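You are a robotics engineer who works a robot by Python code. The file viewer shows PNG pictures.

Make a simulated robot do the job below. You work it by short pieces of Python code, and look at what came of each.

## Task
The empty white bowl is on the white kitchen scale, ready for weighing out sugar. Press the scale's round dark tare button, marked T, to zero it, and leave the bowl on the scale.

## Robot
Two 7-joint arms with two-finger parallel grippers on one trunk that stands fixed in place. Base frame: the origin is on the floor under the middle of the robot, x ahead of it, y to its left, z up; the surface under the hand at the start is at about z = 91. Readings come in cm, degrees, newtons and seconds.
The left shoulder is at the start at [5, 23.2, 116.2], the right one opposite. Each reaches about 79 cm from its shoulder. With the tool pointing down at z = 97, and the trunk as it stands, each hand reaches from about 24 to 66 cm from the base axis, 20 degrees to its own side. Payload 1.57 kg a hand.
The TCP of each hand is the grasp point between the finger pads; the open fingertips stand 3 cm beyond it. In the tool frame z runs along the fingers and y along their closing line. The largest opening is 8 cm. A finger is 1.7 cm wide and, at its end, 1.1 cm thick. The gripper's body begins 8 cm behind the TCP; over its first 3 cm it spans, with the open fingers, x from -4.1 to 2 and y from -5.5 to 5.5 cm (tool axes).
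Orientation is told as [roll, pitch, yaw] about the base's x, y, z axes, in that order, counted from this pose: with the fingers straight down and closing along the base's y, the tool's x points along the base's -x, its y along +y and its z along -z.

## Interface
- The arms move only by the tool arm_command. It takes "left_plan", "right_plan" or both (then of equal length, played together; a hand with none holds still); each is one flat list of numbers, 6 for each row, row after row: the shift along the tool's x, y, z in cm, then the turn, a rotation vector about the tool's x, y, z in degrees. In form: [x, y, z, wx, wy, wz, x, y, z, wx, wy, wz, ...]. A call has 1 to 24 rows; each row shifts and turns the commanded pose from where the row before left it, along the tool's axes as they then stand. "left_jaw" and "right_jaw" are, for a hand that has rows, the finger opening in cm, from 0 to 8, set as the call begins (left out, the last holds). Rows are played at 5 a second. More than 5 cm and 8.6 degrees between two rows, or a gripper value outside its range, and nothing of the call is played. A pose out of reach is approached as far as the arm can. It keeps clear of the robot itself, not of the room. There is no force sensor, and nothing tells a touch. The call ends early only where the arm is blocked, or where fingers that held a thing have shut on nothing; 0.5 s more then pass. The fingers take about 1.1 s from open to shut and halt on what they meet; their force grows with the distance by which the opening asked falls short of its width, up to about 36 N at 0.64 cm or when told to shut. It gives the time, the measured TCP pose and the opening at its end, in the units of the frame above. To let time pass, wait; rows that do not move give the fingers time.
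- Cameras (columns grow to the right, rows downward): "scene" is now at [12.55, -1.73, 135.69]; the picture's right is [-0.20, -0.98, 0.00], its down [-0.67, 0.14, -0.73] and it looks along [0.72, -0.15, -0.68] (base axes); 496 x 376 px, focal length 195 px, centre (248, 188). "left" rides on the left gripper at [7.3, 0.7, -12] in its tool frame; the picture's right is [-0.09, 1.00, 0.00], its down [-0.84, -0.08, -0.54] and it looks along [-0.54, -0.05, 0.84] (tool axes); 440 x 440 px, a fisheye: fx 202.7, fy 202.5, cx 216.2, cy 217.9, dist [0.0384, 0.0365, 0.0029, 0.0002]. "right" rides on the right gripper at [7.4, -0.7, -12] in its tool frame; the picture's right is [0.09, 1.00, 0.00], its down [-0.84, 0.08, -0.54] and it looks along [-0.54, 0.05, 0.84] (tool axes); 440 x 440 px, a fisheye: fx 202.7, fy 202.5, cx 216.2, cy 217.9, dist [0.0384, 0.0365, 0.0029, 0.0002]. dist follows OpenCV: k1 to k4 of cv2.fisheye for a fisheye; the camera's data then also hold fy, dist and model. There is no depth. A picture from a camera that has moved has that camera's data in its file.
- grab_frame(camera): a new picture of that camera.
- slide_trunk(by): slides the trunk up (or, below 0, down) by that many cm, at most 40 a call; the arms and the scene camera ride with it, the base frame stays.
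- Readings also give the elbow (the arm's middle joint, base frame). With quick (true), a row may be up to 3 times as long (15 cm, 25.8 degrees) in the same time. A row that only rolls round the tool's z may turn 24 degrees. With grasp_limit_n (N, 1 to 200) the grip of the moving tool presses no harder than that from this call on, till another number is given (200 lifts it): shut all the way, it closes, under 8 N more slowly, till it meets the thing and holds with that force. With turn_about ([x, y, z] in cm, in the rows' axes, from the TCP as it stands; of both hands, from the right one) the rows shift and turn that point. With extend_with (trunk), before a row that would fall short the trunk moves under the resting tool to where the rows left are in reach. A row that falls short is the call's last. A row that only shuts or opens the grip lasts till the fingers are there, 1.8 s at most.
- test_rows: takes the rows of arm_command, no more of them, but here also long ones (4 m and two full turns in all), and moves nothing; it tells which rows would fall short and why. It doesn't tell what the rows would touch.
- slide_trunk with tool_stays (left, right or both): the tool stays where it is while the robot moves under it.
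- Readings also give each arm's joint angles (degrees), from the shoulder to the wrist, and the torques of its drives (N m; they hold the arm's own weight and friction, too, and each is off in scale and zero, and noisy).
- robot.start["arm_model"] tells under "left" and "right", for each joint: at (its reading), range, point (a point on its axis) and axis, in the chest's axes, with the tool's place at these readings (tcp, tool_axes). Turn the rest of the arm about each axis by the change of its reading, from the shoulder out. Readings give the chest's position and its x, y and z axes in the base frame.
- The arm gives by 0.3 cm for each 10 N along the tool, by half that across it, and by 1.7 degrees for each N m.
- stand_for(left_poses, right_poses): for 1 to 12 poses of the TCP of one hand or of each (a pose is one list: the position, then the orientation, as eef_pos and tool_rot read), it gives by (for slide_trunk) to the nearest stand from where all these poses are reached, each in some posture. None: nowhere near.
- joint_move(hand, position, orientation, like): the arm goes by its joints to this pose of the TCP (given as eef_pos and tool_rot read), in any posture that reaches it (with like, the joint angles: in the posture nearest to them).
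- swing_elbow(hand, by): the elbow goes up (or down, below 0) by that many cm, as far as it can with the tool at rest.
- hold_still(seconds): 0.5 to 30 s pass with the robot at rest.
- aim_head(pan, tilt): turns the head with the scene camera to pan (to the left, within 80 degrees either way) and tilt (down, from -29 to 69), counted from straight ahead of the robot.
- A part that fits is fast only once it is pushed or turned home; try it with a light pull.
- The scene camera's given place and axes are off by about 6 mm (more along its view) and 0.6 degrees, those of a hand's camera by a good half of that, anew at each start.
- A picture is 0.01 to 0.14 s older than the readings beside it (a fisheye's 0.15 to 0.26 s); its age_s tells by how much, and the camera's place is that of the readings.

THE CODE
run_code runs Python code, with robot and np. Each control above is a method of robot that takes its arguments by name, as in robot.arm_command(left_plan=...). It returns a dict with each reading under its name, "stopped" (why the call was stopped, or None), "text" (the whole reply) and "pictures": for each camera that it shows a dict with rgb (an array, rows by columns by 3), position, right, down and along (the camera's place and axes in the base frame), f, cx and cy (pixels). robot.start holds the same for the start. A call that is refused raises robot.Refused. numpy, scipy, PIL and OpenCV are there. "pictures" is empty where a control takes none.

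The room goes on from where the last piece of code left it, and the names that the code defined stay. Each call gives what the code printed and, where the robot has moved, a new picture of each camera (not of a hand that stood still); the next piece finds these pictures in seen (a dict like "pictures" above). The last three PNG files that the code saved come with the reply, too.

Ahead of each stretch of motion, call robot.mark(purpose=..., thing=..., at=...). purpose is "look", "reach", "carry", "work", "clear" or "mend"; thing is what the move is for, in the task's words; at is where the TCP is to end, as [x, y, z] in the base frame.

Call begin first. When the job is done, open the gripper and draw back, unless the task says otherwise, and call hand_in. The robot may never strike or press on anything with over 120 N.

Request:
begin()

```text
The code runs in /workdir/runs/start0.
clock: 0.0
left_eef_pos: [44.7, 25.16, 112.65]
left_tool_rot: [0.0, 0.1, 0.2]
left_width: 8.0
left_joint angles: [101.9, 45.9, -72.9, 91.3, 99.8, -115.2, 48.9]
left_joint torques: [11.91, -0.23, 4.63, -0.92, 0.1, -0.05, -0.14]
left_elbow: [26.23, 43.14, 121.18]
right_eef_pos: [51.02, -19.72, 114.78]
right_tool_rot: [0.0, 0.0, 0.1]
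right_width: 8.01
right_joint angles: [107.8, 29.4, -80.3, 68.8, -81.5, 112.5, -137.6]
right_joint torques: [12.14, -0.01, 4.28, -0.14, 0.0, 0.09, -0.03]
right_elbow: [30.47, -35.83, 124.38]
trunk travel left (down, up): [-33.0, 11.3]
chest position: [0.0, 0.06, 116.13]
chest axes: [[1.0, 0.0004, 0.0], [-0.0004, 1.0, 0.0], [0.0, 0.0, 1.0]]
head pan, tilt: [-11.5, 42.9]
at 0 s; pictures: scene, right, left
```

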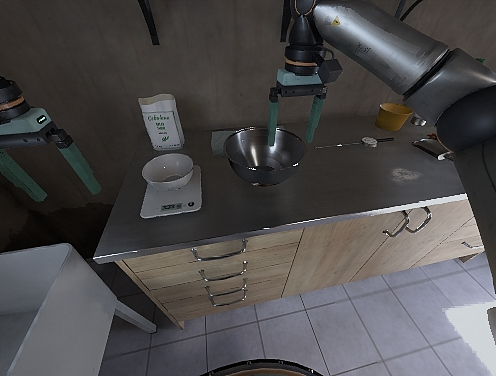

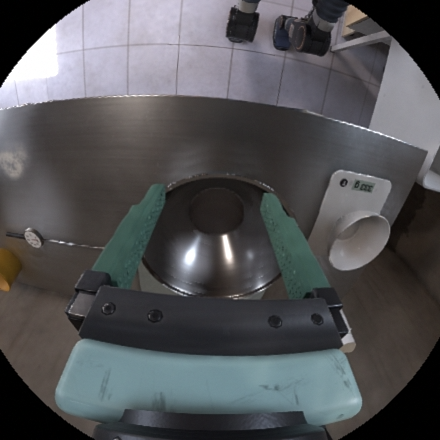

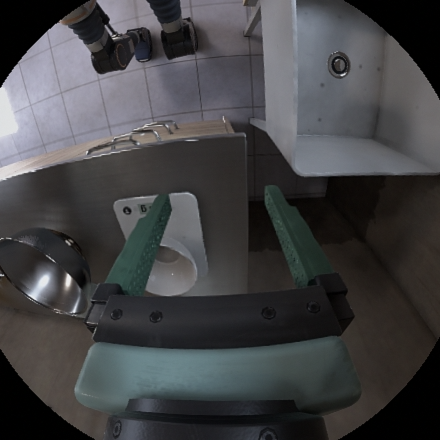

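```python
from PIL import Image
import cv2
P=robot.start['pictures']
for k,v in P.items():
    print(k,{a:(b if a!='rgb' else b.shape) for a,b in v.items()})
def crop(p,box,s,name):
    im=Image.fromarray(np.asarray(p['rgb']).astype('uint8')).crop(box)
    im=im.resize((im.width*s,im.height*s),Image.BICUBIC); im.save(name)
crop(P['scene'],(125,135,225,235),9,'a.png')
crop(P['right'],(305,160,405,280),8,'b.png')
crop(P['left'],(105,180,225,300),8,'c.png')
print({k:v for k,v in robot.start.items() if k not in('pictures','text')})
```

```text
scene {'position': array([ 12.55,  -1.73, 135.69]), 'right': array([-0.1984, -0.9801,  0.    ]), 'down': array([-0.6667,  0.135 , -0.733 ]), 'along': array([ 0.7184, -0.1454, -0.6802]), 'f': 195.2, 'cx': 248.0, 'cy': 188.0, 'age_s': 0.047, 'rgb': (376, 496, 3)}
right {'position': array([ 43.66, -20.42, 126.9 ]), 'right': array([-9.260e-02,  9.957e-01, -5.000e-04]), 'down': array([0.8365, 0.0781, 0.5423]), 'along': array([ 0.54  ,  0.0497, -0.8402]), 'f': 202.7, 'cx': 216.2, 'cy': 217.9, 'fy': 202.5, 'dist': array([0.0384, 0.0365, 0.0029, 0.0002]), 'model': 'fisheye', 'age_s': 0.253, 'rgb': (440, 440, 3)}
left {'position': array([ 37.07,  25.65, 124.51]), 'right': array([ 0.0915,  0.9958, -0.0024]), 'down': array([ 0.8378, -0.0757,  0.5408]), 'along': array([ 0.5384, -0.0515, -0.8411]), 'f': 202.7, 'cx': 216.2, 'cy': 217.9, 'fy': 202.5, 'dist': array([0.0384, 0.0365, 0.0029, 0.0002]), 'model': 'fisheye', 'age_s': 0.184, 'rgb': (440, 440, 3)}
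{'stopped': None, 'clock': 0.0, 'left_eef_pos': [44.7, 25.16, 112.65], 'left_tool_rot': [0.0, 0.1, 0.2], 'left_width': 8.0, 'left_joint angles': [101.9, 45.9, -72.9, 91.3, 99.8, -115.2, 48.9], 'left_joint torques': [11.91, -0.23, 4.63, -0.92, 0.1, -0.05, -0.14], 'left_elbow': [26.23, 43.14, 121.18], 'right_eef_pos': [51.02, -19.72, 114.78], 'right_tool_rot': [0.0, 0.0, 0.1], 'right_width': 8.01, 'right_joint angles': [107.8, 29.4, -80.3, 68.8, -81.5, 112.5, -137.6], 'right_joint torques': [12.14, -0.01, 4.28, -0.14, 0.0, 0.09, -0.03], 'right_elbow': [30.47, -35.83, 124.38], 'trunk travel left (down, up)': [-33.0, 11.3], 'chest position': [0.0, 0.06, 116.13], 'chest axes': [[1.0, 0.0004, 0.0], [-0.0004, 1.0, 0.0], [0.0, 0.0, 1.0]], 'head pan, tilt': [-11.5, 42.9], 'arm_model': {'left': {'at': [101.89, 45.92, -72.95, 91.27, 99.77, -115.17, 48.85], 'range': [[-66.0, 170.0], [-23.0, 147.0], [-147.0, 147.0], [2.0, 144.0], [-164.0, 164.0], [-115.0, 115.0], [-172.0, 172.0]], 'point': [[5.0, 16.77, 0.0], [5.0, 23.21, 0.0], [11.01, 29.56, 1.27], [26.27, 43.03, 5.08], [33.1, 38.23, 9.26], [44.66, 25.04, 17.5], [44.65, 25.03, 12.0]], 'axis': [[0.0, -1.0, 0.0], [-0.206, 0.0, 0.9785], [-0.6807, -0.7184, -0.1433], [0.4031, -0.204, -0.8921], [-0.5964, 0.6809, -0.4252], [-0.7525, -0.6586, 0.0008], [0.0007, 0.0004, 1.0]], 'slides': [False, False, False, False, False, False, False], 'tcp': [44.64, 25.03, -3.5], 'tool_axes': [[-1.0, -0.0008, 0.0007], [-0.0008, 1.0, -0.0004], [-0.0007, -0.0004, -1.0]]}, 'right': {'at': [107.77, 29.41, -80.29, 68.81, -81.5, 112.53, -137.6], 'range': [[-66.0, 170.0], [-23.0, 147.0], [-147.0, 147.0], [2.0, 144.0], [-164.0, 164.0], [-115.0, 115.0], [-172.0, 172.0]], 'point': [[5.0, -16.77, 0.0], [5.0, -23.21, 0.0], [12.33, -27.55, 2.35], [30.25, -35.96, 8.45],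 [37.72, -31.81, 12.22], [50.93, -19.73, 19.65], [50.93, -19.73, 14.15]], 'axis': [[0.0, -1.0, 0.0], [0.3052, 0.0, -0.9523], [0.8295, -0.4911, 0.2658], [-0.3797, -0.1469, 0.9134], [0.6816, 0.6231, 0.3835], [-0.6747, 0.7381, 0.0001], [0.0002, 0.0003, -1.0]], 'slides': [False, False, False, False, False, False, False], 'tcp': [50.93, -19.73, -1.35], 'tool_axes': [[-1.0, -0.0005, -0.0002], [-0.0005, 1.0, 0.0003], [0.0002, 0.0003, -1.0]]}}}
at 0 s; pictures: a.png, b.png, c.png
```

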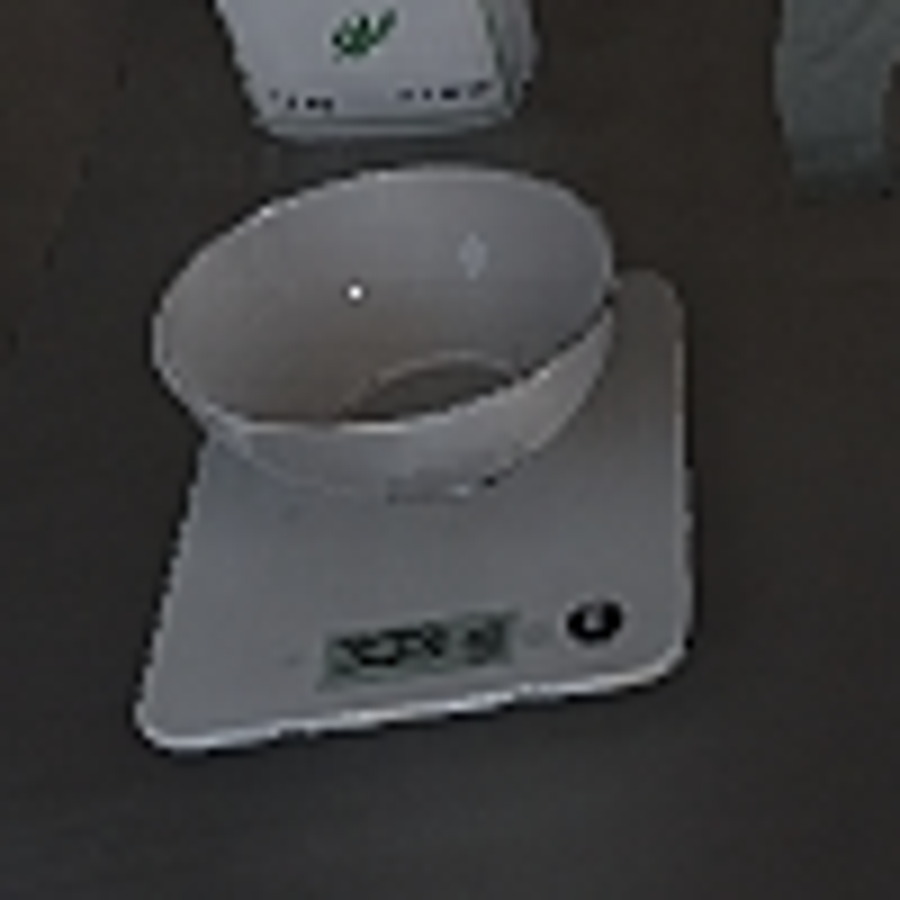

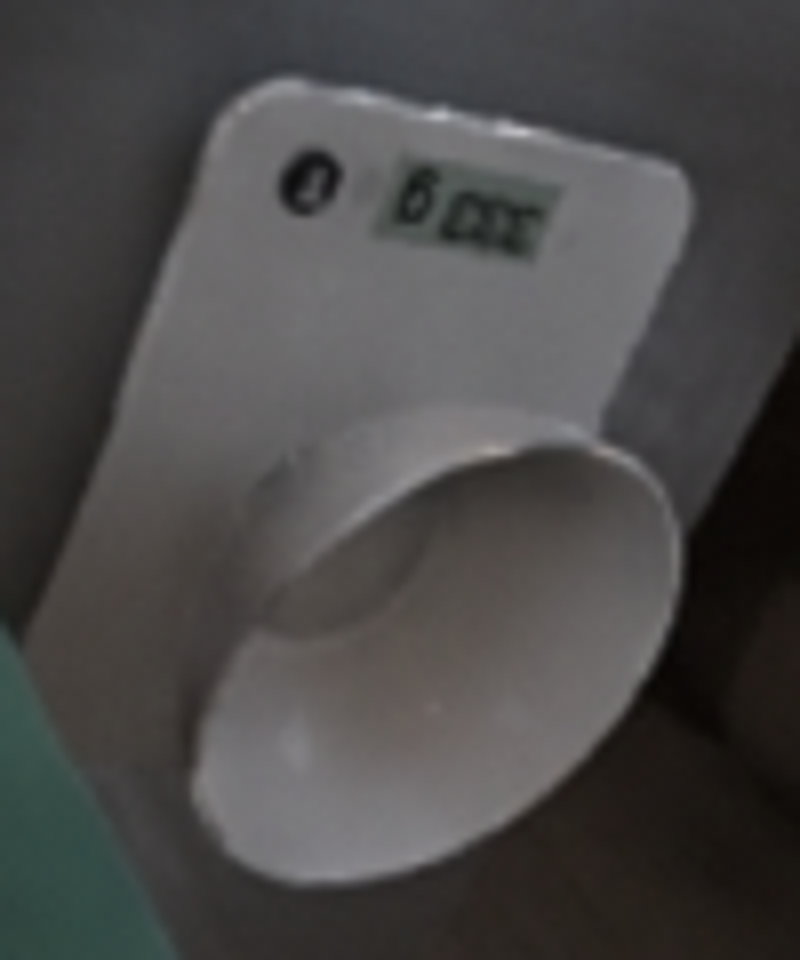

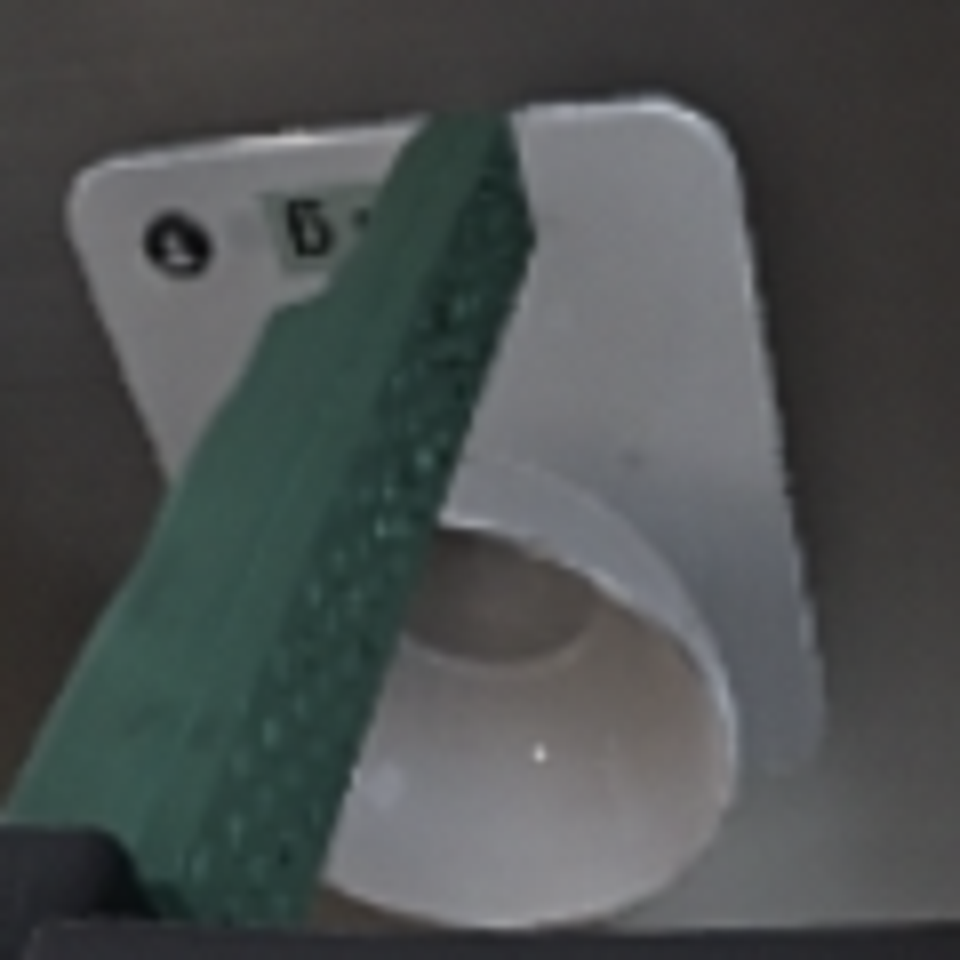

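```python
from scipy.spatial.transform import Rotation as Rot
def ray(p,u,v):
    if p.get('model')=='fisheye':
        K=np.array([[p['f'],0,p['cx']],[0,p['fy'],p['cy']],[0,0,1]])
        x,y=cv2.fisheye.undistortPoints(np.array([[[u,v]]],float),K,np.array(p['dist'],float))[0,0]
    else:
        x,y=(u-p['cx'])/p['f'],(v-p['cy'])/p['f']
    d=x*np.array(p['right'])+y*np.array(p['down'])+np.array(p['along'])
    return np.array(p['position'],float),d/np.linalg.norm(d)
def proj(p,X):
    d=np.array(X,float)-p['position']; c=np.array([d@p['right'],d@p['down'],d@p['along']])
    if p.get('model')=='fisheye':
        r=np.hypot(c[0],c[1]); th=np.arctan2(r,c[2]); k=p['dist']
        td=th*(1+k[0]*th**2+k[1]*th**4+k[2]*th**6+k[3]*th**8)
        return np.array([p['cx']+p['f']*td*c[0]/r,p['cy']+p['fy']*td*c[1]/r])
    return np.array([p['cx']+p['f']*c[0]/c[2],p['cy']+p['f']*c[1]/c[2]])
def tri(rs):
    A=sum(np.eye(3)-np.outer(d,d) for o,d in rs); b=sum((np.eye(3)-np.outer(d,d))@o for o,d in rs)
    X=np.linalg.solve(A,b); return X,[np.linalg.norm(np.cross(X-o,d)) for o,d in rs]
def onz(r,z): o,d=r; return o+d*(z-o[2])/d[2]
S=lambda x,y:ray(P['scene'],125+x/9-.5,135+y/9-.5)
Rr=lambda x,y:ray(P['right'],305+x/8-.5,160+y/8-.5)
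L=lambda x,y:ray(P['left'],105+x/8-.5,180+y/8-.5)
rb=[S(595,622),Rr(310,183),L(178,244)]
print(tri(rb)); print(tri(rb[1:])); print(tri(rb[:2])); print(tri([rb[0],rb[2]]))
print('corner FR',tri([S(680,665),Rr(245,90),L(80,175)]))
print('corner FL',tri([S(145,735),Rr(685,180),L(715,120)]))
from scipy.optimize import least_squares
rim=[S(*q) for q in [(155,345),(200,258),(270,208),(430,165),(560,190),(612,260),(570,345),(450,410),(330,428),(210,413)]]+[Rr(*q) for q in [(500,452),(600,450),(680,560),(620,720),(480,845),(320,885),(197,790),(250,640),(370,510)]]+[L(*q) for q in [(450,522),(600,570),(720,690),(730,790),(640,895),(500,930),(350,895)]]
def res(q): return [np.linalg.norm(onz(r,q[2])[:2]-q[:2])-q[3] for r in rim]
s=least_squares(res,[55,10,99,7]); print(s.x,np.round(s.fun,2))
```

```text
(array([54.51942385,  6.76802409, 92.59236483]), [np.float64(0.4603799177662069), np.float64(0.37156404680041005), np.float64(0.40902242595322486)])
(array([54.53691333,  6.48039121, 92.41671551]), [np.float64(0.27942716825397756), np.float64(0.2794271682539887)])
(array([55.13243227,  7.20507062, 91.95098592]), [np.float64(0.216567191274732), np.float64(0.21656719127473248)])
(array([53.75673861,  7.06836613, 93.477045  ]), [np.float64(0.09753374637065516), np.float64(0.09753374637067833)])
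corner FR (array([52.65752594,  4.27390414, 91.9391892 ]), [np.float64(0.3443438308182857), np.float64(0.29815488932356377), np.float64(0.357948963649657)])
corner FL (array([52.67750403, 20.42664187, 92.17443473]), [np.float64(0.6449543875975102), np.float64(0.4291832579267918), np.float64(0.3216338060453756)])
[65.11821142 12.50497372 99.40969055  7.40372651] [ 0.48  0.53  0.69  0.63  0.   -0.33 -0.32 -0.29 -0.27  0.26  0.04 -0.14
 -0.38 -0.16  0.36  0.34  0.54  0.31  0.37  0.37  0.33 -0.21 -0.78 -1.1
 -0.68 -0.61]
at 0 s; pictures: none, as the robot has not moved
```

```python
R0=np.diag([-1.,1,-1])
def Rtool(rpy): return Rot.from_euler('xyz',rpy,degrees=True).as_matrix()@R0
def rows_to(p0,rpy0,poses):
    p=np.array(p0,float);R=Rtool(rpy0);out=[]
    for q,rpy in poses:
        R2=Rtool(rpy);q=np.array(q,float)
        out+=list(R.T@(q-p))+list(Rot.from_matrix(R.T@R2).as_rotvec(degrees=True))
        p,R=q,R2
    return [float(x) for x in out]
st=robot.start
for rpy in ([0,0,0],[0,0,-15],[0,-10,0]):
    pl=rows_to(st['left_eef_pos'],st['left_tool_rot'],[([49.5,16,108],np.array(rpy)/2),([54.4,6.8,101],rpy),([54.4,6.8,95],rpy)])
    print(rpy,robot.test_rows(left_plan=pl)['text'])
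```

```text
[0, 0, 0] every row is in reach
[0, 0, -15] every row is in reach
[0, -10, 0] every row is in reach
at 0 s; pictures: scene
```

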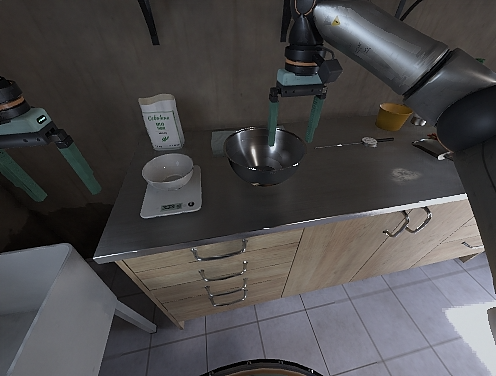

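```python
p0=np.array(st['left_eef_pos']);p3=np.array([54.4,6.8,100.6])
p1=p0+np.array([3,-8,-1.]);p2=p3+np.array([-0.5,0,7.])
n=12
poses=[]
for i in range(1,n+1):
    s_=i/n; t=0.5*s_+0.5*(3*s_**2-2*s_**3)
    poses.append(((1-t)**3*p0+3*(1-t)**2*t*p1+3*(1-t)*t*t*p2+t**3*p3,np.array(st['left_tool_rot'])*(1-t)))
pl=rows_to(p0,st['left_tool_rot'],poses)
print(np.round(np.reshape(pl,(-1,6)),2))
robot.mark(purpose='reach',thing='tare button',at=[float(x) for x in p3])
r=robot.arm_command(left_plan=pl,left_jaw=0)
print(r['text'])
```

```text
[[-0.48 -1.25  0.18 -0.   -0.01  0.01]
 [-0.71 -1.72  0.31 -0.   -0.01  0.01]
 [-0.94 -2.09  0.49 -0.   -0.01  0.02]
 [-1.12 -2.34  0.7  -0.   -0.01  0.02]
 [-1.24 -2.44  0.93 -0.   -0.01  0.02]
 [-1.26 -2.35  1.15 -0.   -0.01  0.02]
 [-1.18 -2.09  1.35 -0.   -0.01  0.02]
 [-1.01 -1.7   1.48 -0.   -0.01  0.02]
 [-0.78 -1.22  1.54 -0.   -0.01  0.02]
 [-0.52 -0.75  1.5  -0.   -0.01  0.02]
 [-0.29 -0.35  1.34 -0.   -0.01  0.01]
 [-0.12 -0.08  1.06 -0.   -0.01  0.01]]
clock: 2.8
left_eef_pos: [54.36, 6.61, 100.63]
left_tool_rot: [0.1, 0.2, 0.0]
left_width: 0.0
left_joint angles: [97.1, 10.5, -91.5, 59.1, 96.2, -93.6, 48.7]
left_joint torques: [15.39, 1.03, 4.29, -0.66, 0.04, 0.05, -0.08]
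left_elbow: [33.99, 26.56, 119.77]
right_eef_pos: [51.03, -19.71, 114.77]
right_tool_rot: [0.0, 0.0, 0.1]
right_width: 8.01
right_joint angles: [107.7, 29.4, -80.3, 68.9, -81.5, 112.5, -137.6]
right_joint torques: [12.36, 0.16, 4.24, 0.02, 0.0, 0.05, -0.02]
right_elbow: [30.38, -36.1, 124.53]
left joints allow a turn about the tool's z of: [220.0, -120.0]
trunk travel left (down, up): [-33.0, 11.3]
chest position: [0.01, 0.06, 116.17]
chest axes: [[1.0, 0.0, -0.0001], [0.0, 1.0, -0.0001], [0.0001, 0.0001, 1.0]]
head pan, tilt: [-11.5, 42.9]
at 3 s; pictures: scene, left
```

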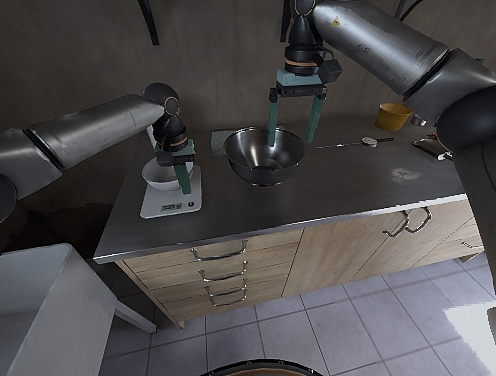

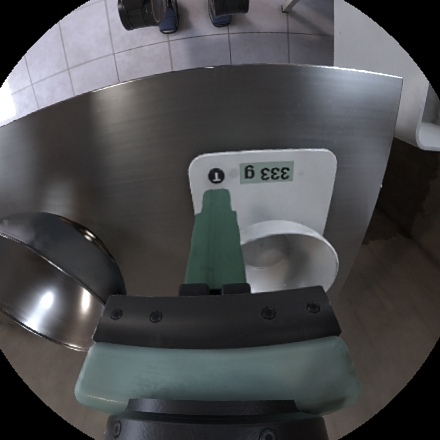

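```python
H=robot.grab_frame(camera='left'); print(H['text'][:300]); hl=H['pictures']['left']; hs=robot.grab_frame(camera='scene')['pictures']['scene']; hr=robot.grab_frame(camera='right')['pictures']['right']
print({a:b for a,b in hl.items() if a!='rgb'})
crop(hl,(180,140,260,220),12,'a.png');crop(hs,(160,160,220,220),14,'b.png');crop(hr,(310,140,410,240),9,'c.png')
for z in (0,3):
  for dx in (0,.85):
    X=np.array(r['left_eef_pos'])+Rtool(r['left_tool_rot'])@np.array([dx,0,z]); print(z,dx,proj(hl,X),proj(hs,X),proj(hr,X))
```

```text
taken
{'position': array([ 46.94,   7.12, 112.7 ]), 'right': array([0.0911, 0.9958, 0.0015]), 'down': array([ 0.8388, -0.0775,  0.539 ]), 'along': array([ 0.5368, -0.0479, -0.8424]), 'f': 202.7, 'cx': 216.2, 'cy': 217.9, 'fy': 202.5, 'dist': array([0.0384, 0.0365, 0.0029, 0.0002]), 'model': 'fisheye', 'age_s': 0.181}
0 0 [218.34466535 214.43891715] [186.9186169  184.26115311] [367.74426562 199.2950168 ]
0 0.85 [217.27087963 203.84061245] [186.8334998  186.33351887] [369.71955159 194.92538171]
3 0 [218.01140637 195.32207308] [189.1758564 192.2717582] [358.34814135 191.50465901]
3 0.85 [217.09628344 185.96249006] [189.11949559 194.35696613] [360.08005025 187.34364851]
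at 3 s; pictures: a.png, b.png, c.png
```

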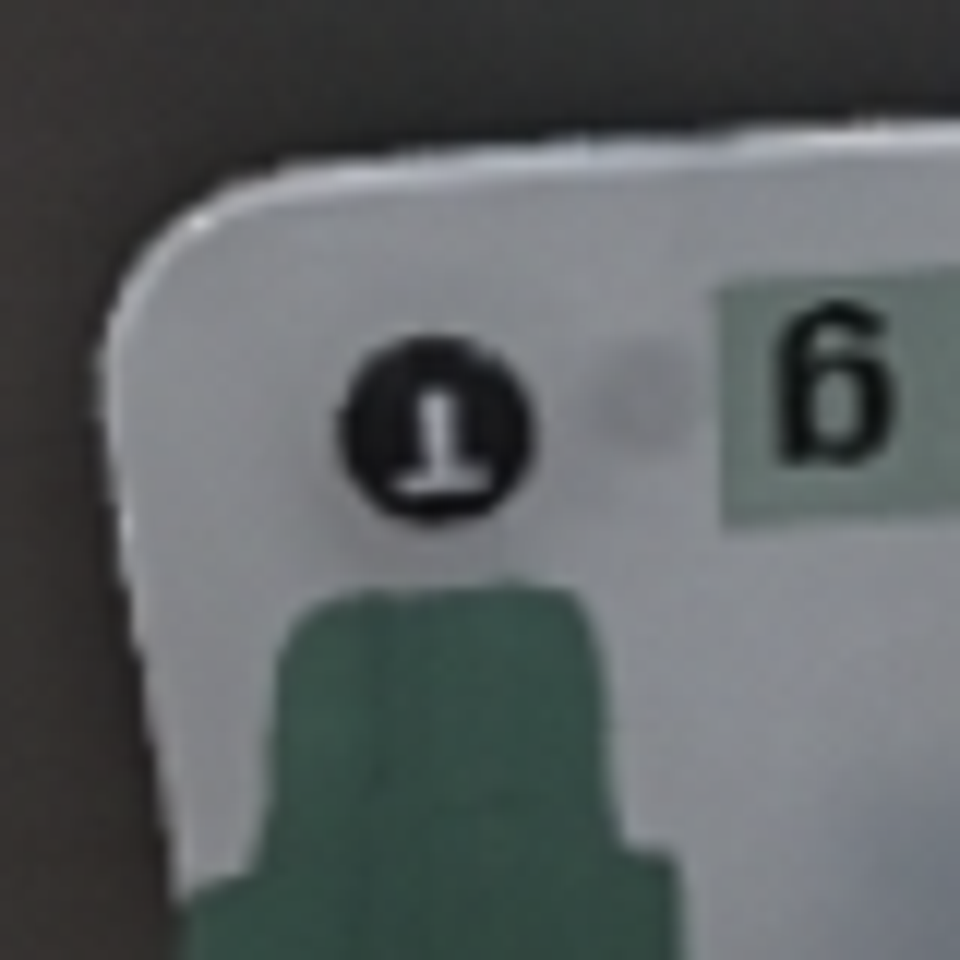

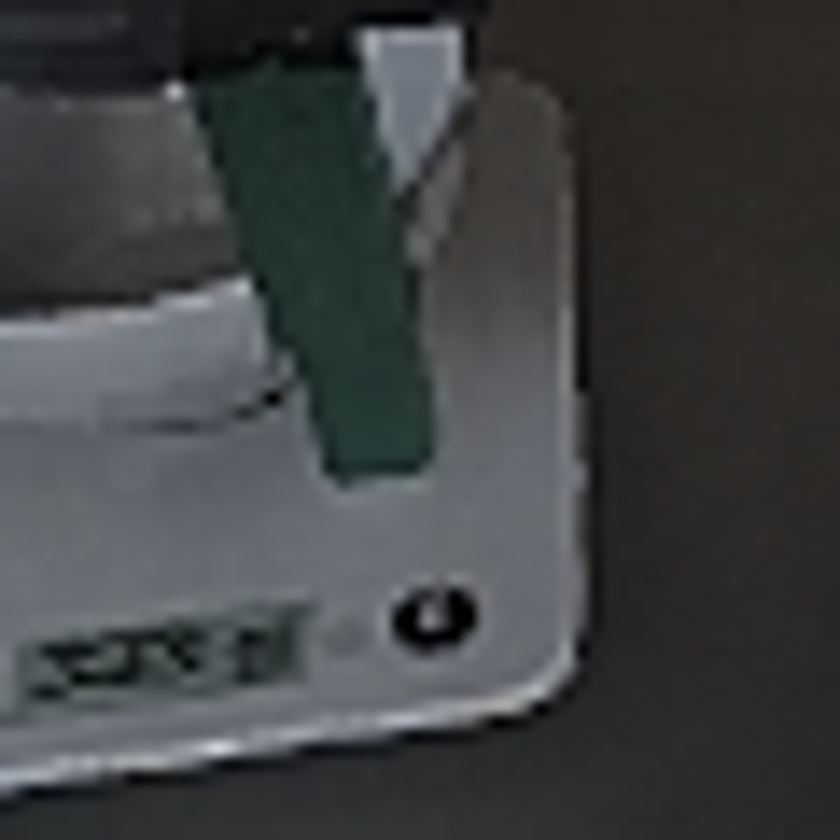

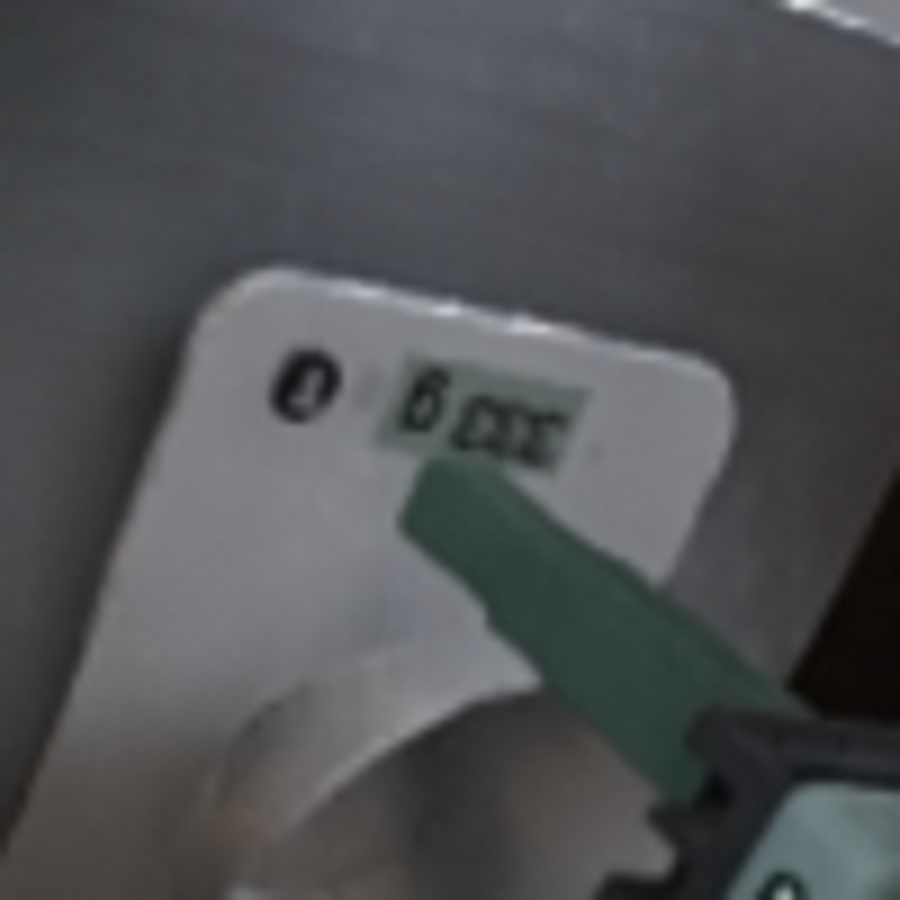

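```python
HL=lambda x,y:ray(hl,180+x/12-.5,140+y/12-.5)
HS=lambda x,y:ray(hs,160+x/14-.5,160+y/14-.5)
HR=lambda x,y:ray(hr,310+x/9-.5,140+y/9-.5)
b=HL(437,440)
print('L-L',tri([b,L(177,248)]))
print('L-R',tri([b,HR(310,389)]))
print('all',tri([b,L(177,248),HR(310,389),HS(434,614)]))
print('tip L-R',tri([HL(440,587),HR(447,457)]))
print('tip R centre',tri([HR(432,493),(np.array([54.35,6.6,0]),np.array([0,0,1.]))]))
print('btn R centre',tri([HR(310,389),(np.array([54.35,6.6,0]),np.array([0,0,1.]))]))
for z in (92.2,92.6,93,93.4): print(onz(b,z), np.linalg.norm(onz(HL(338,432),z)-onz(HL(536,432),z)))
```

```text
L-L (array([54.53335651,  6.38082171, 92.29973927]), [np.float64(0.12793159664507425), np.float64(0.12793159664507517)])
L-R (array([54.60868695,  6.43676156, 92.82408038]), [np.float64(0.13273080097693865), np.float64(0.13273080097695336)])
all (array([54.49303122,  6.68122473, 92.80816137]), [np.float64(0.25228141319096276), np.float64(0.3386392446740606), np.float64(0.31660513173268073), np.float64(0.5123594937828143)])
tip L-R (array([53.87273103,  6.53542265, 97.70365769]), [np.float64(0.17964972513947816), np.float64(0.1796497251394473)])
tip R centre (array([54.57490444,  6.5067649 , 97.92718498]), [np.float64(0.2434641435942447), np.float64(0.24346414359424448)])
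btn R centre (array([54.54092385,  6.5214213 , 92.87330607]), [np.float64(0.2064619319114002), np.float64(0.20646193191137963)])
[54.70336126  6.40862969 92.2       ] 1.7676476673550323
[54.55188105  6.42251008 92.6       ] 1.7331569811627394
[54.40040083  6.43639048 93.        ] 1.698666294970446
[54.24892061  6.45027088 93.4       ] 1.664175608778152
at 3 s; pictures: none, as the robot has not moved
```

```python
robot.mark(purpose='work',thing='tare button',at=[54.5,6.5,95.25])
dz=[1.1,1.5,1.2,0.7,0.4,0.28,0.2]
pl=[]
for i,d in enumerate(dz): pl+=[-0.05 if i<2 else 0,-0.05 if i<2 else 0,d,0,0,0]
r2=robot.arm_command(left_plan=pl)
print(r2['text'])
crop(r2['pictures']['left'],(170,140,330,260),6,'a.png')
crop(robot.grab_frame(camera='right')['pictures']['right'],(320,160,390,220),13,'b.png')
crop(r2['pictures']['scene'],(160,170,220,230),14,'c.png')
```

```text
clock: 4.4
left_eef_pos: [54.44, 6.53, 95.69]
left_tool_rot: [-0.1, -0.1, 0.0]
left_width: 0.0
left_joint angles: [92.0, 10.7, -92.6, 59.8, 92.8, -89.0, 49.1]
left_joint torques: [9.58, -0.19, 1.74, -0.81, -0.03, 0.36, -0.04]
left_elbow: [34.39, 26.42, 117.22]
right_eef_pos: [50.89, -19.71, 114.93]
right_tool_rot: [0.0, -0.1, 0.1]
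right_width: 8.01
right_joint angles: [107.7, 29.4, -80.3, 68.9, -81.5, 112.5, -137.6]
right_joint torques: [11.44, 0.41, 4.15, 0.2, -0.02, 0.07, -0.02]
right_elbow: [30.38, -36.1, 124.53]
left joints allow a turn about the tool's z of: [220.0, -120.0]
trunk travel left (down, up): [-33.0, 11.3]
chest position: [0.01, -0.03, 116.33]
chest axes: [[1.0, 0.0, 0.0012], [0.0, 1.0, 0.0], [-0.0012, 0.0, 1.0]]
head pan, tilt: [-11.5, 42.9]
Traceback (most recent call last):
  File "code7", line 8, in <module>
    crop(r2['pictures']['left'],(170,140,330,260),6,'a.png')
         ~~~~~~~~~~~~~~^^^^^^^^
KeyError: 'left'
at 4 s; pictures: scene, left
```

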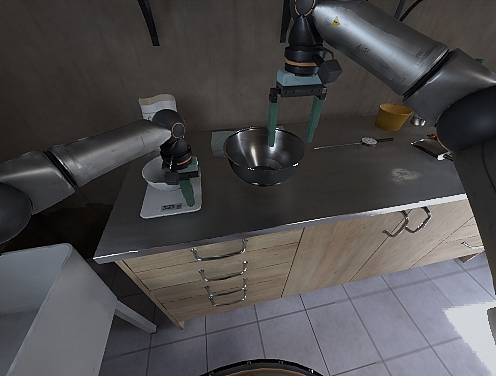

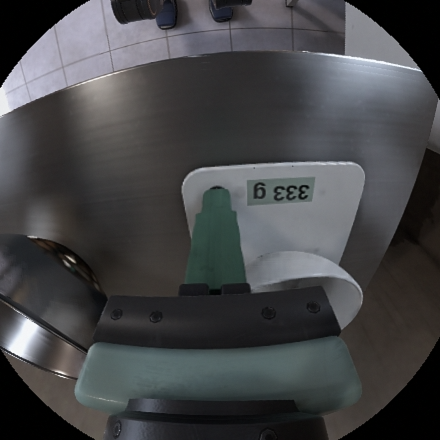

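```python
crop(seen['left'],(170,140,330,260),6,'a.png')
crop(robot.grab_frame(camera='right')['pictures']['right'],(320,160,390,220),13,'b.png')
crop(seen['scene'],(160,170,220,230),14,'c.png')
```

```text
at 4 s; pictures: a.png, b.png, c.png
```

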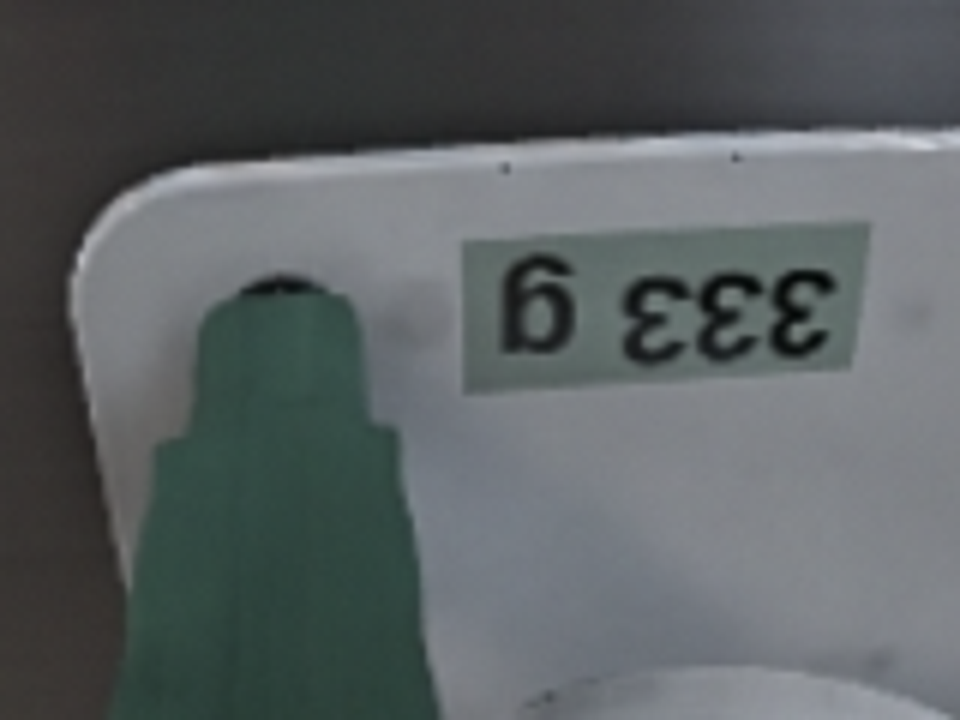

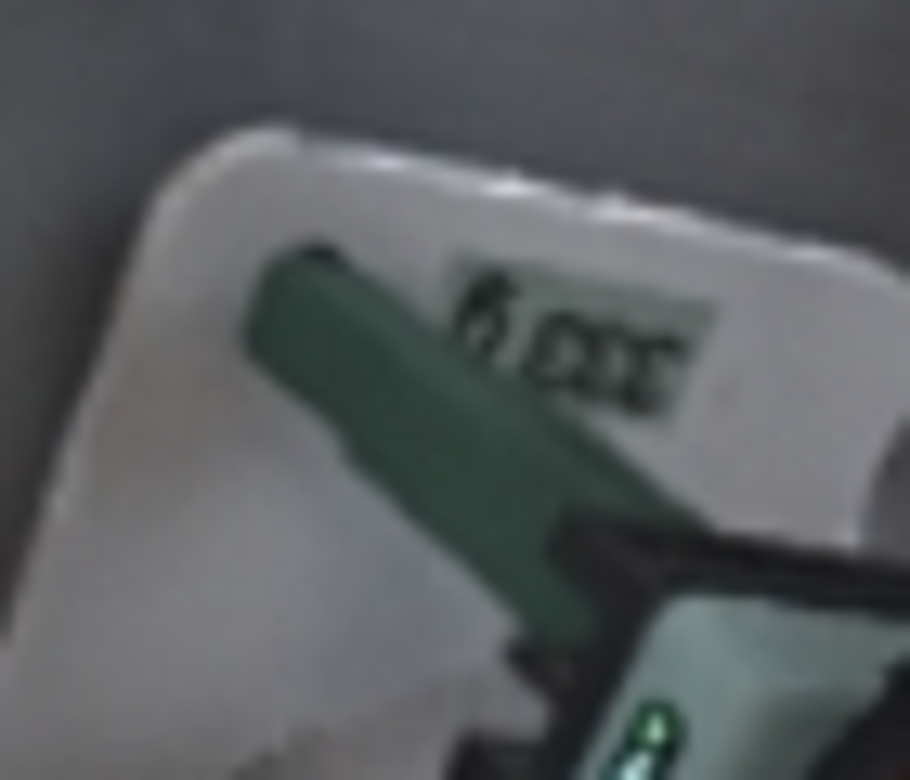

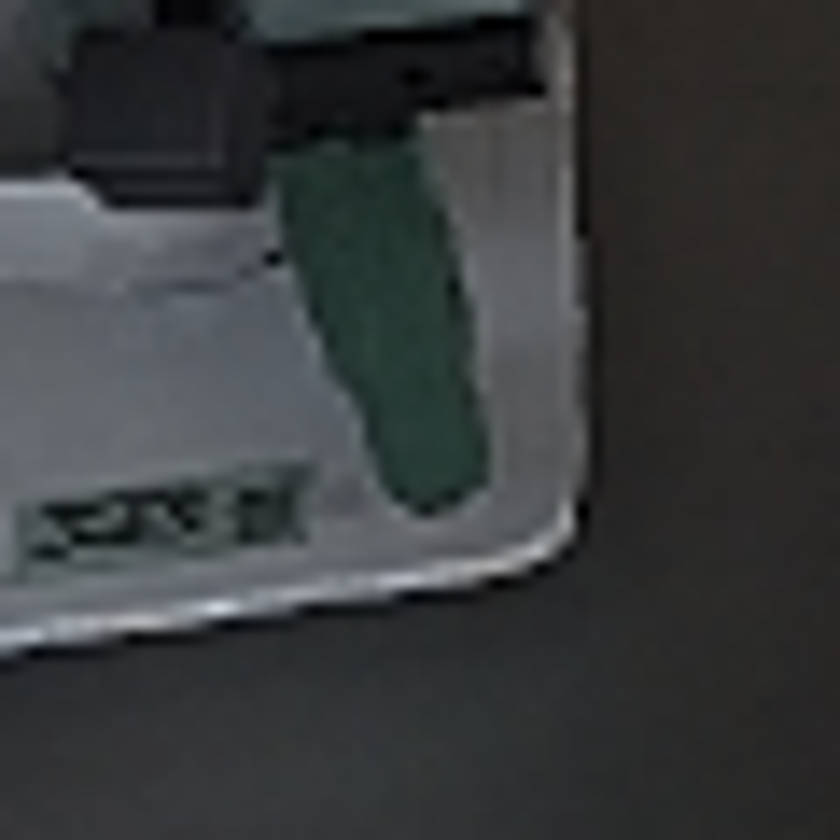

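```python
robot.mark(purpose='clear',thing='tare button',at=[54.5,6.5,99.7])
pl=[]
for d in [0.7,1.2,1.4,1.2]: pl+=[0,0,-d,0,0,0]
r3=robot.arm_command(left_plan=pl)
print(r3['text'])
crop(robot.grab_frame(camera='left')['pictures']['left'],(170,130,330,250),6,'a.png')
```

```text
clock: 5.6
left_eef_pos: [54.32, 6.55, 99.76]
left_tool_rot: [0.0, 0.1, 0.0]
left_width: 0.0
left_joint angles: [96.3, 10.4, -92.1, 59.1, 95.9, -92.4, 48.7]
left_joint torques: [15.91, 0.17, 4.5, -1.14, 0.16, -0.12, -0.09]
left_elbow: [34.41, 26.72, 119.41]
right_eef_pos: [50.95, -19.73, 114.93]
right_tool_rot: [0.0, 0.0, 0.1]
right_width: 8.01
right_joint angles: [107.7, 29.4, -80.3, 68.8, -81.5, 112.5, -137.6]
right_joint torques: [12.01, -0.05, 4.44, 0.12, 0.0, 0.06, -0.07]
right_elbow: [30.04, -35.98, 124.68]
left joints allow a turn about the tool's z of: [220.0, -120.0]
trunk travel left (down, up): [-33.0, 11.3]
chest position: [-0.04, 0.11, 116.08]
chest axes: [[1.0, 0.0, 0.0], [0.0, 1.0, 0.0], [0.0, 0.0, 1.0]]
head pan, tilt: [-11.5, 42.9]
at 6 s; pictures: scene, left, a.png
```

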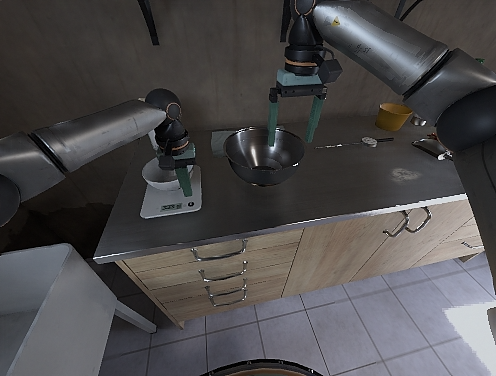

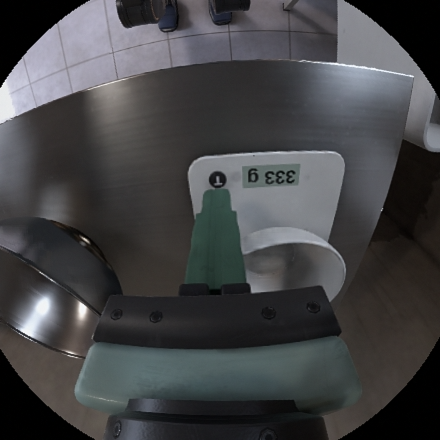

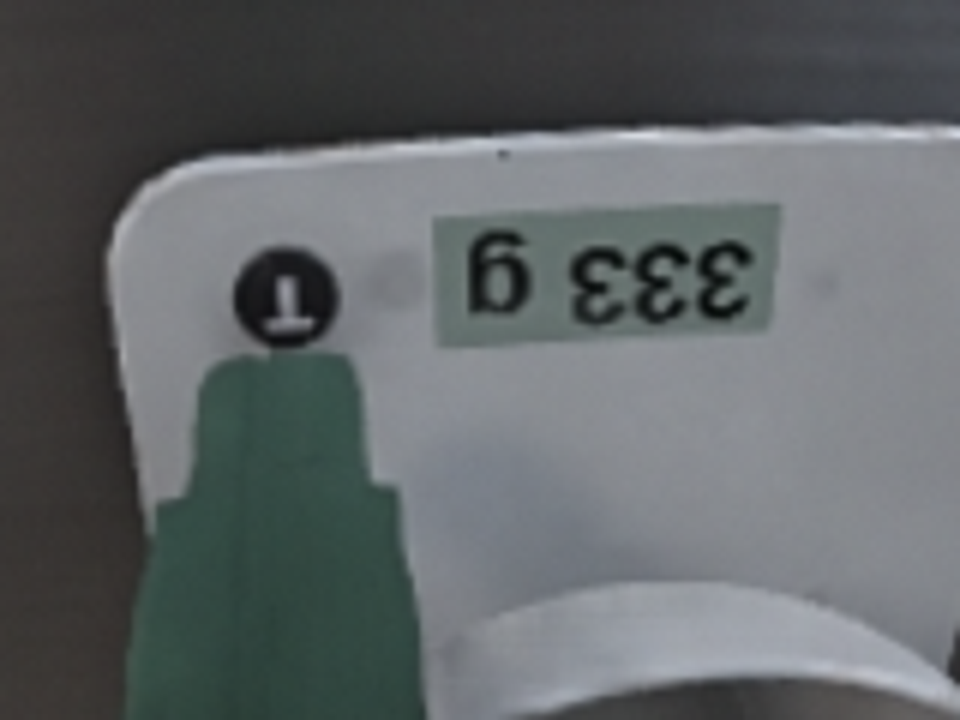

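```python
r4=robot.hold_still(seconds=1.5)
print(r4['clock'],r4['left_eef_pos'],r4['left_joint torques'])
crop(robot.grab_frame(camera='left')['pictures']['left'],(170,130,330,250),6,'a.png')
```

```text
7.1 [54.32, 6.53, 99.77] [15.31, 1.09, 4.24, -0.81, 0.09, -0.07, -0.14]
at 7 s; pictures: scene, a.png
```

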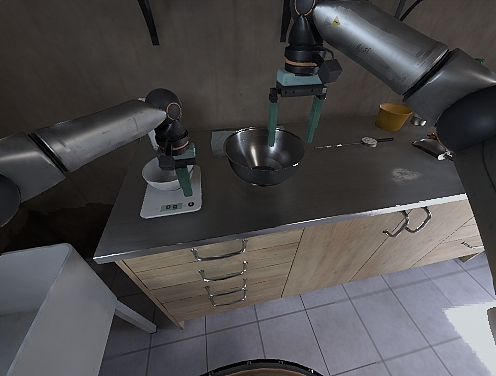

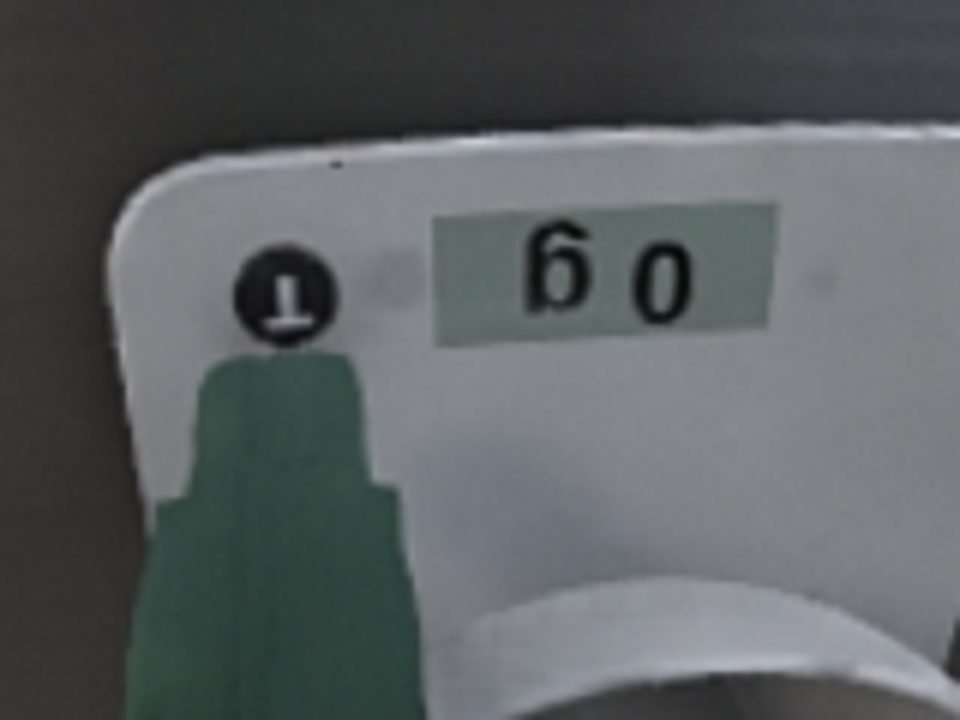

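```python
robot.mark(purpose='clear',thing='kitchen scale',at=[47.4,8.5,111.7])
w=np.array([.1,.17,.2,.2,.17,.11,.05])
pl=[]
for a in w: pl+=[float(7*a),float(2*a),float(-12*a),0,0,0]
r5=robot.arm_command(left_plan=pl,left_jaw=8)
print(r5['stopped'],r5['left_eef_pos'],r5['left_width'])
crop(robot.grab_frame(camera='left')['pictures']['left'],(160,160,320,300),6,'a.png')
crop(robot.grab_frame(camera='scene')['pictures']['scene'],(125,135,225,235),9,'b.png')
```

```text
None [47.49, 8.48, 111.76] 8.0
at 9 s; pictures: scene, left, a.png, b.png
```

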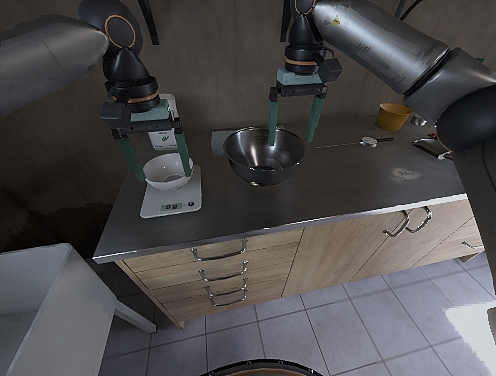

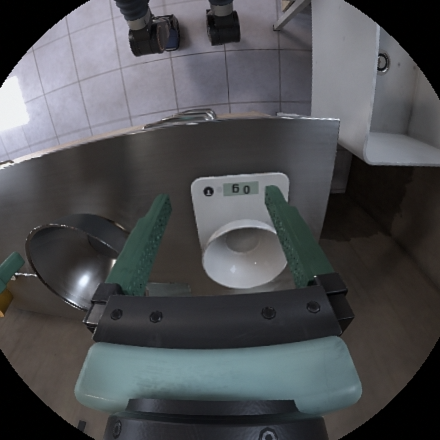

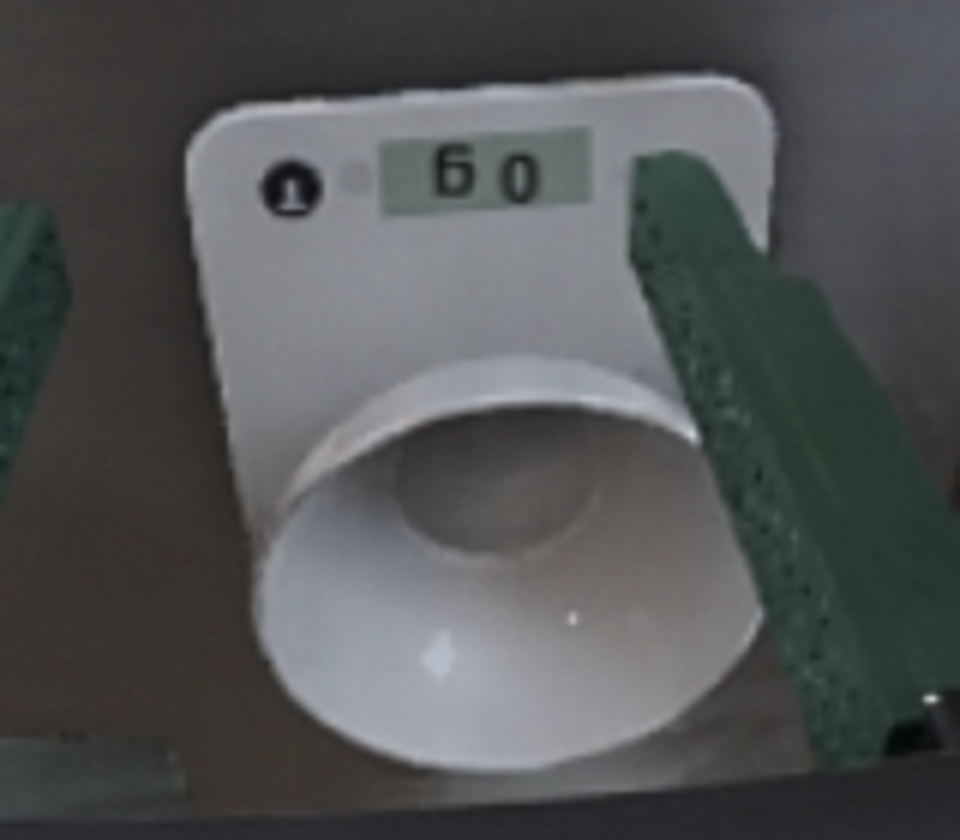

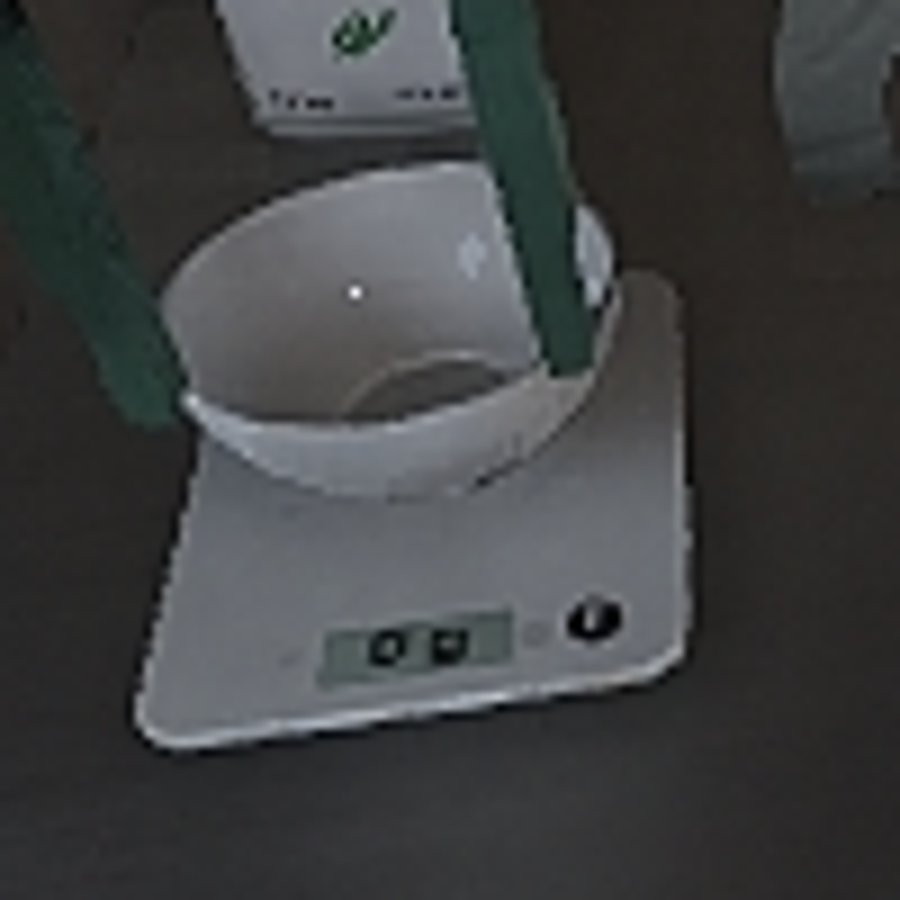

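Request:
hand_in()

```text
Handed in.
```

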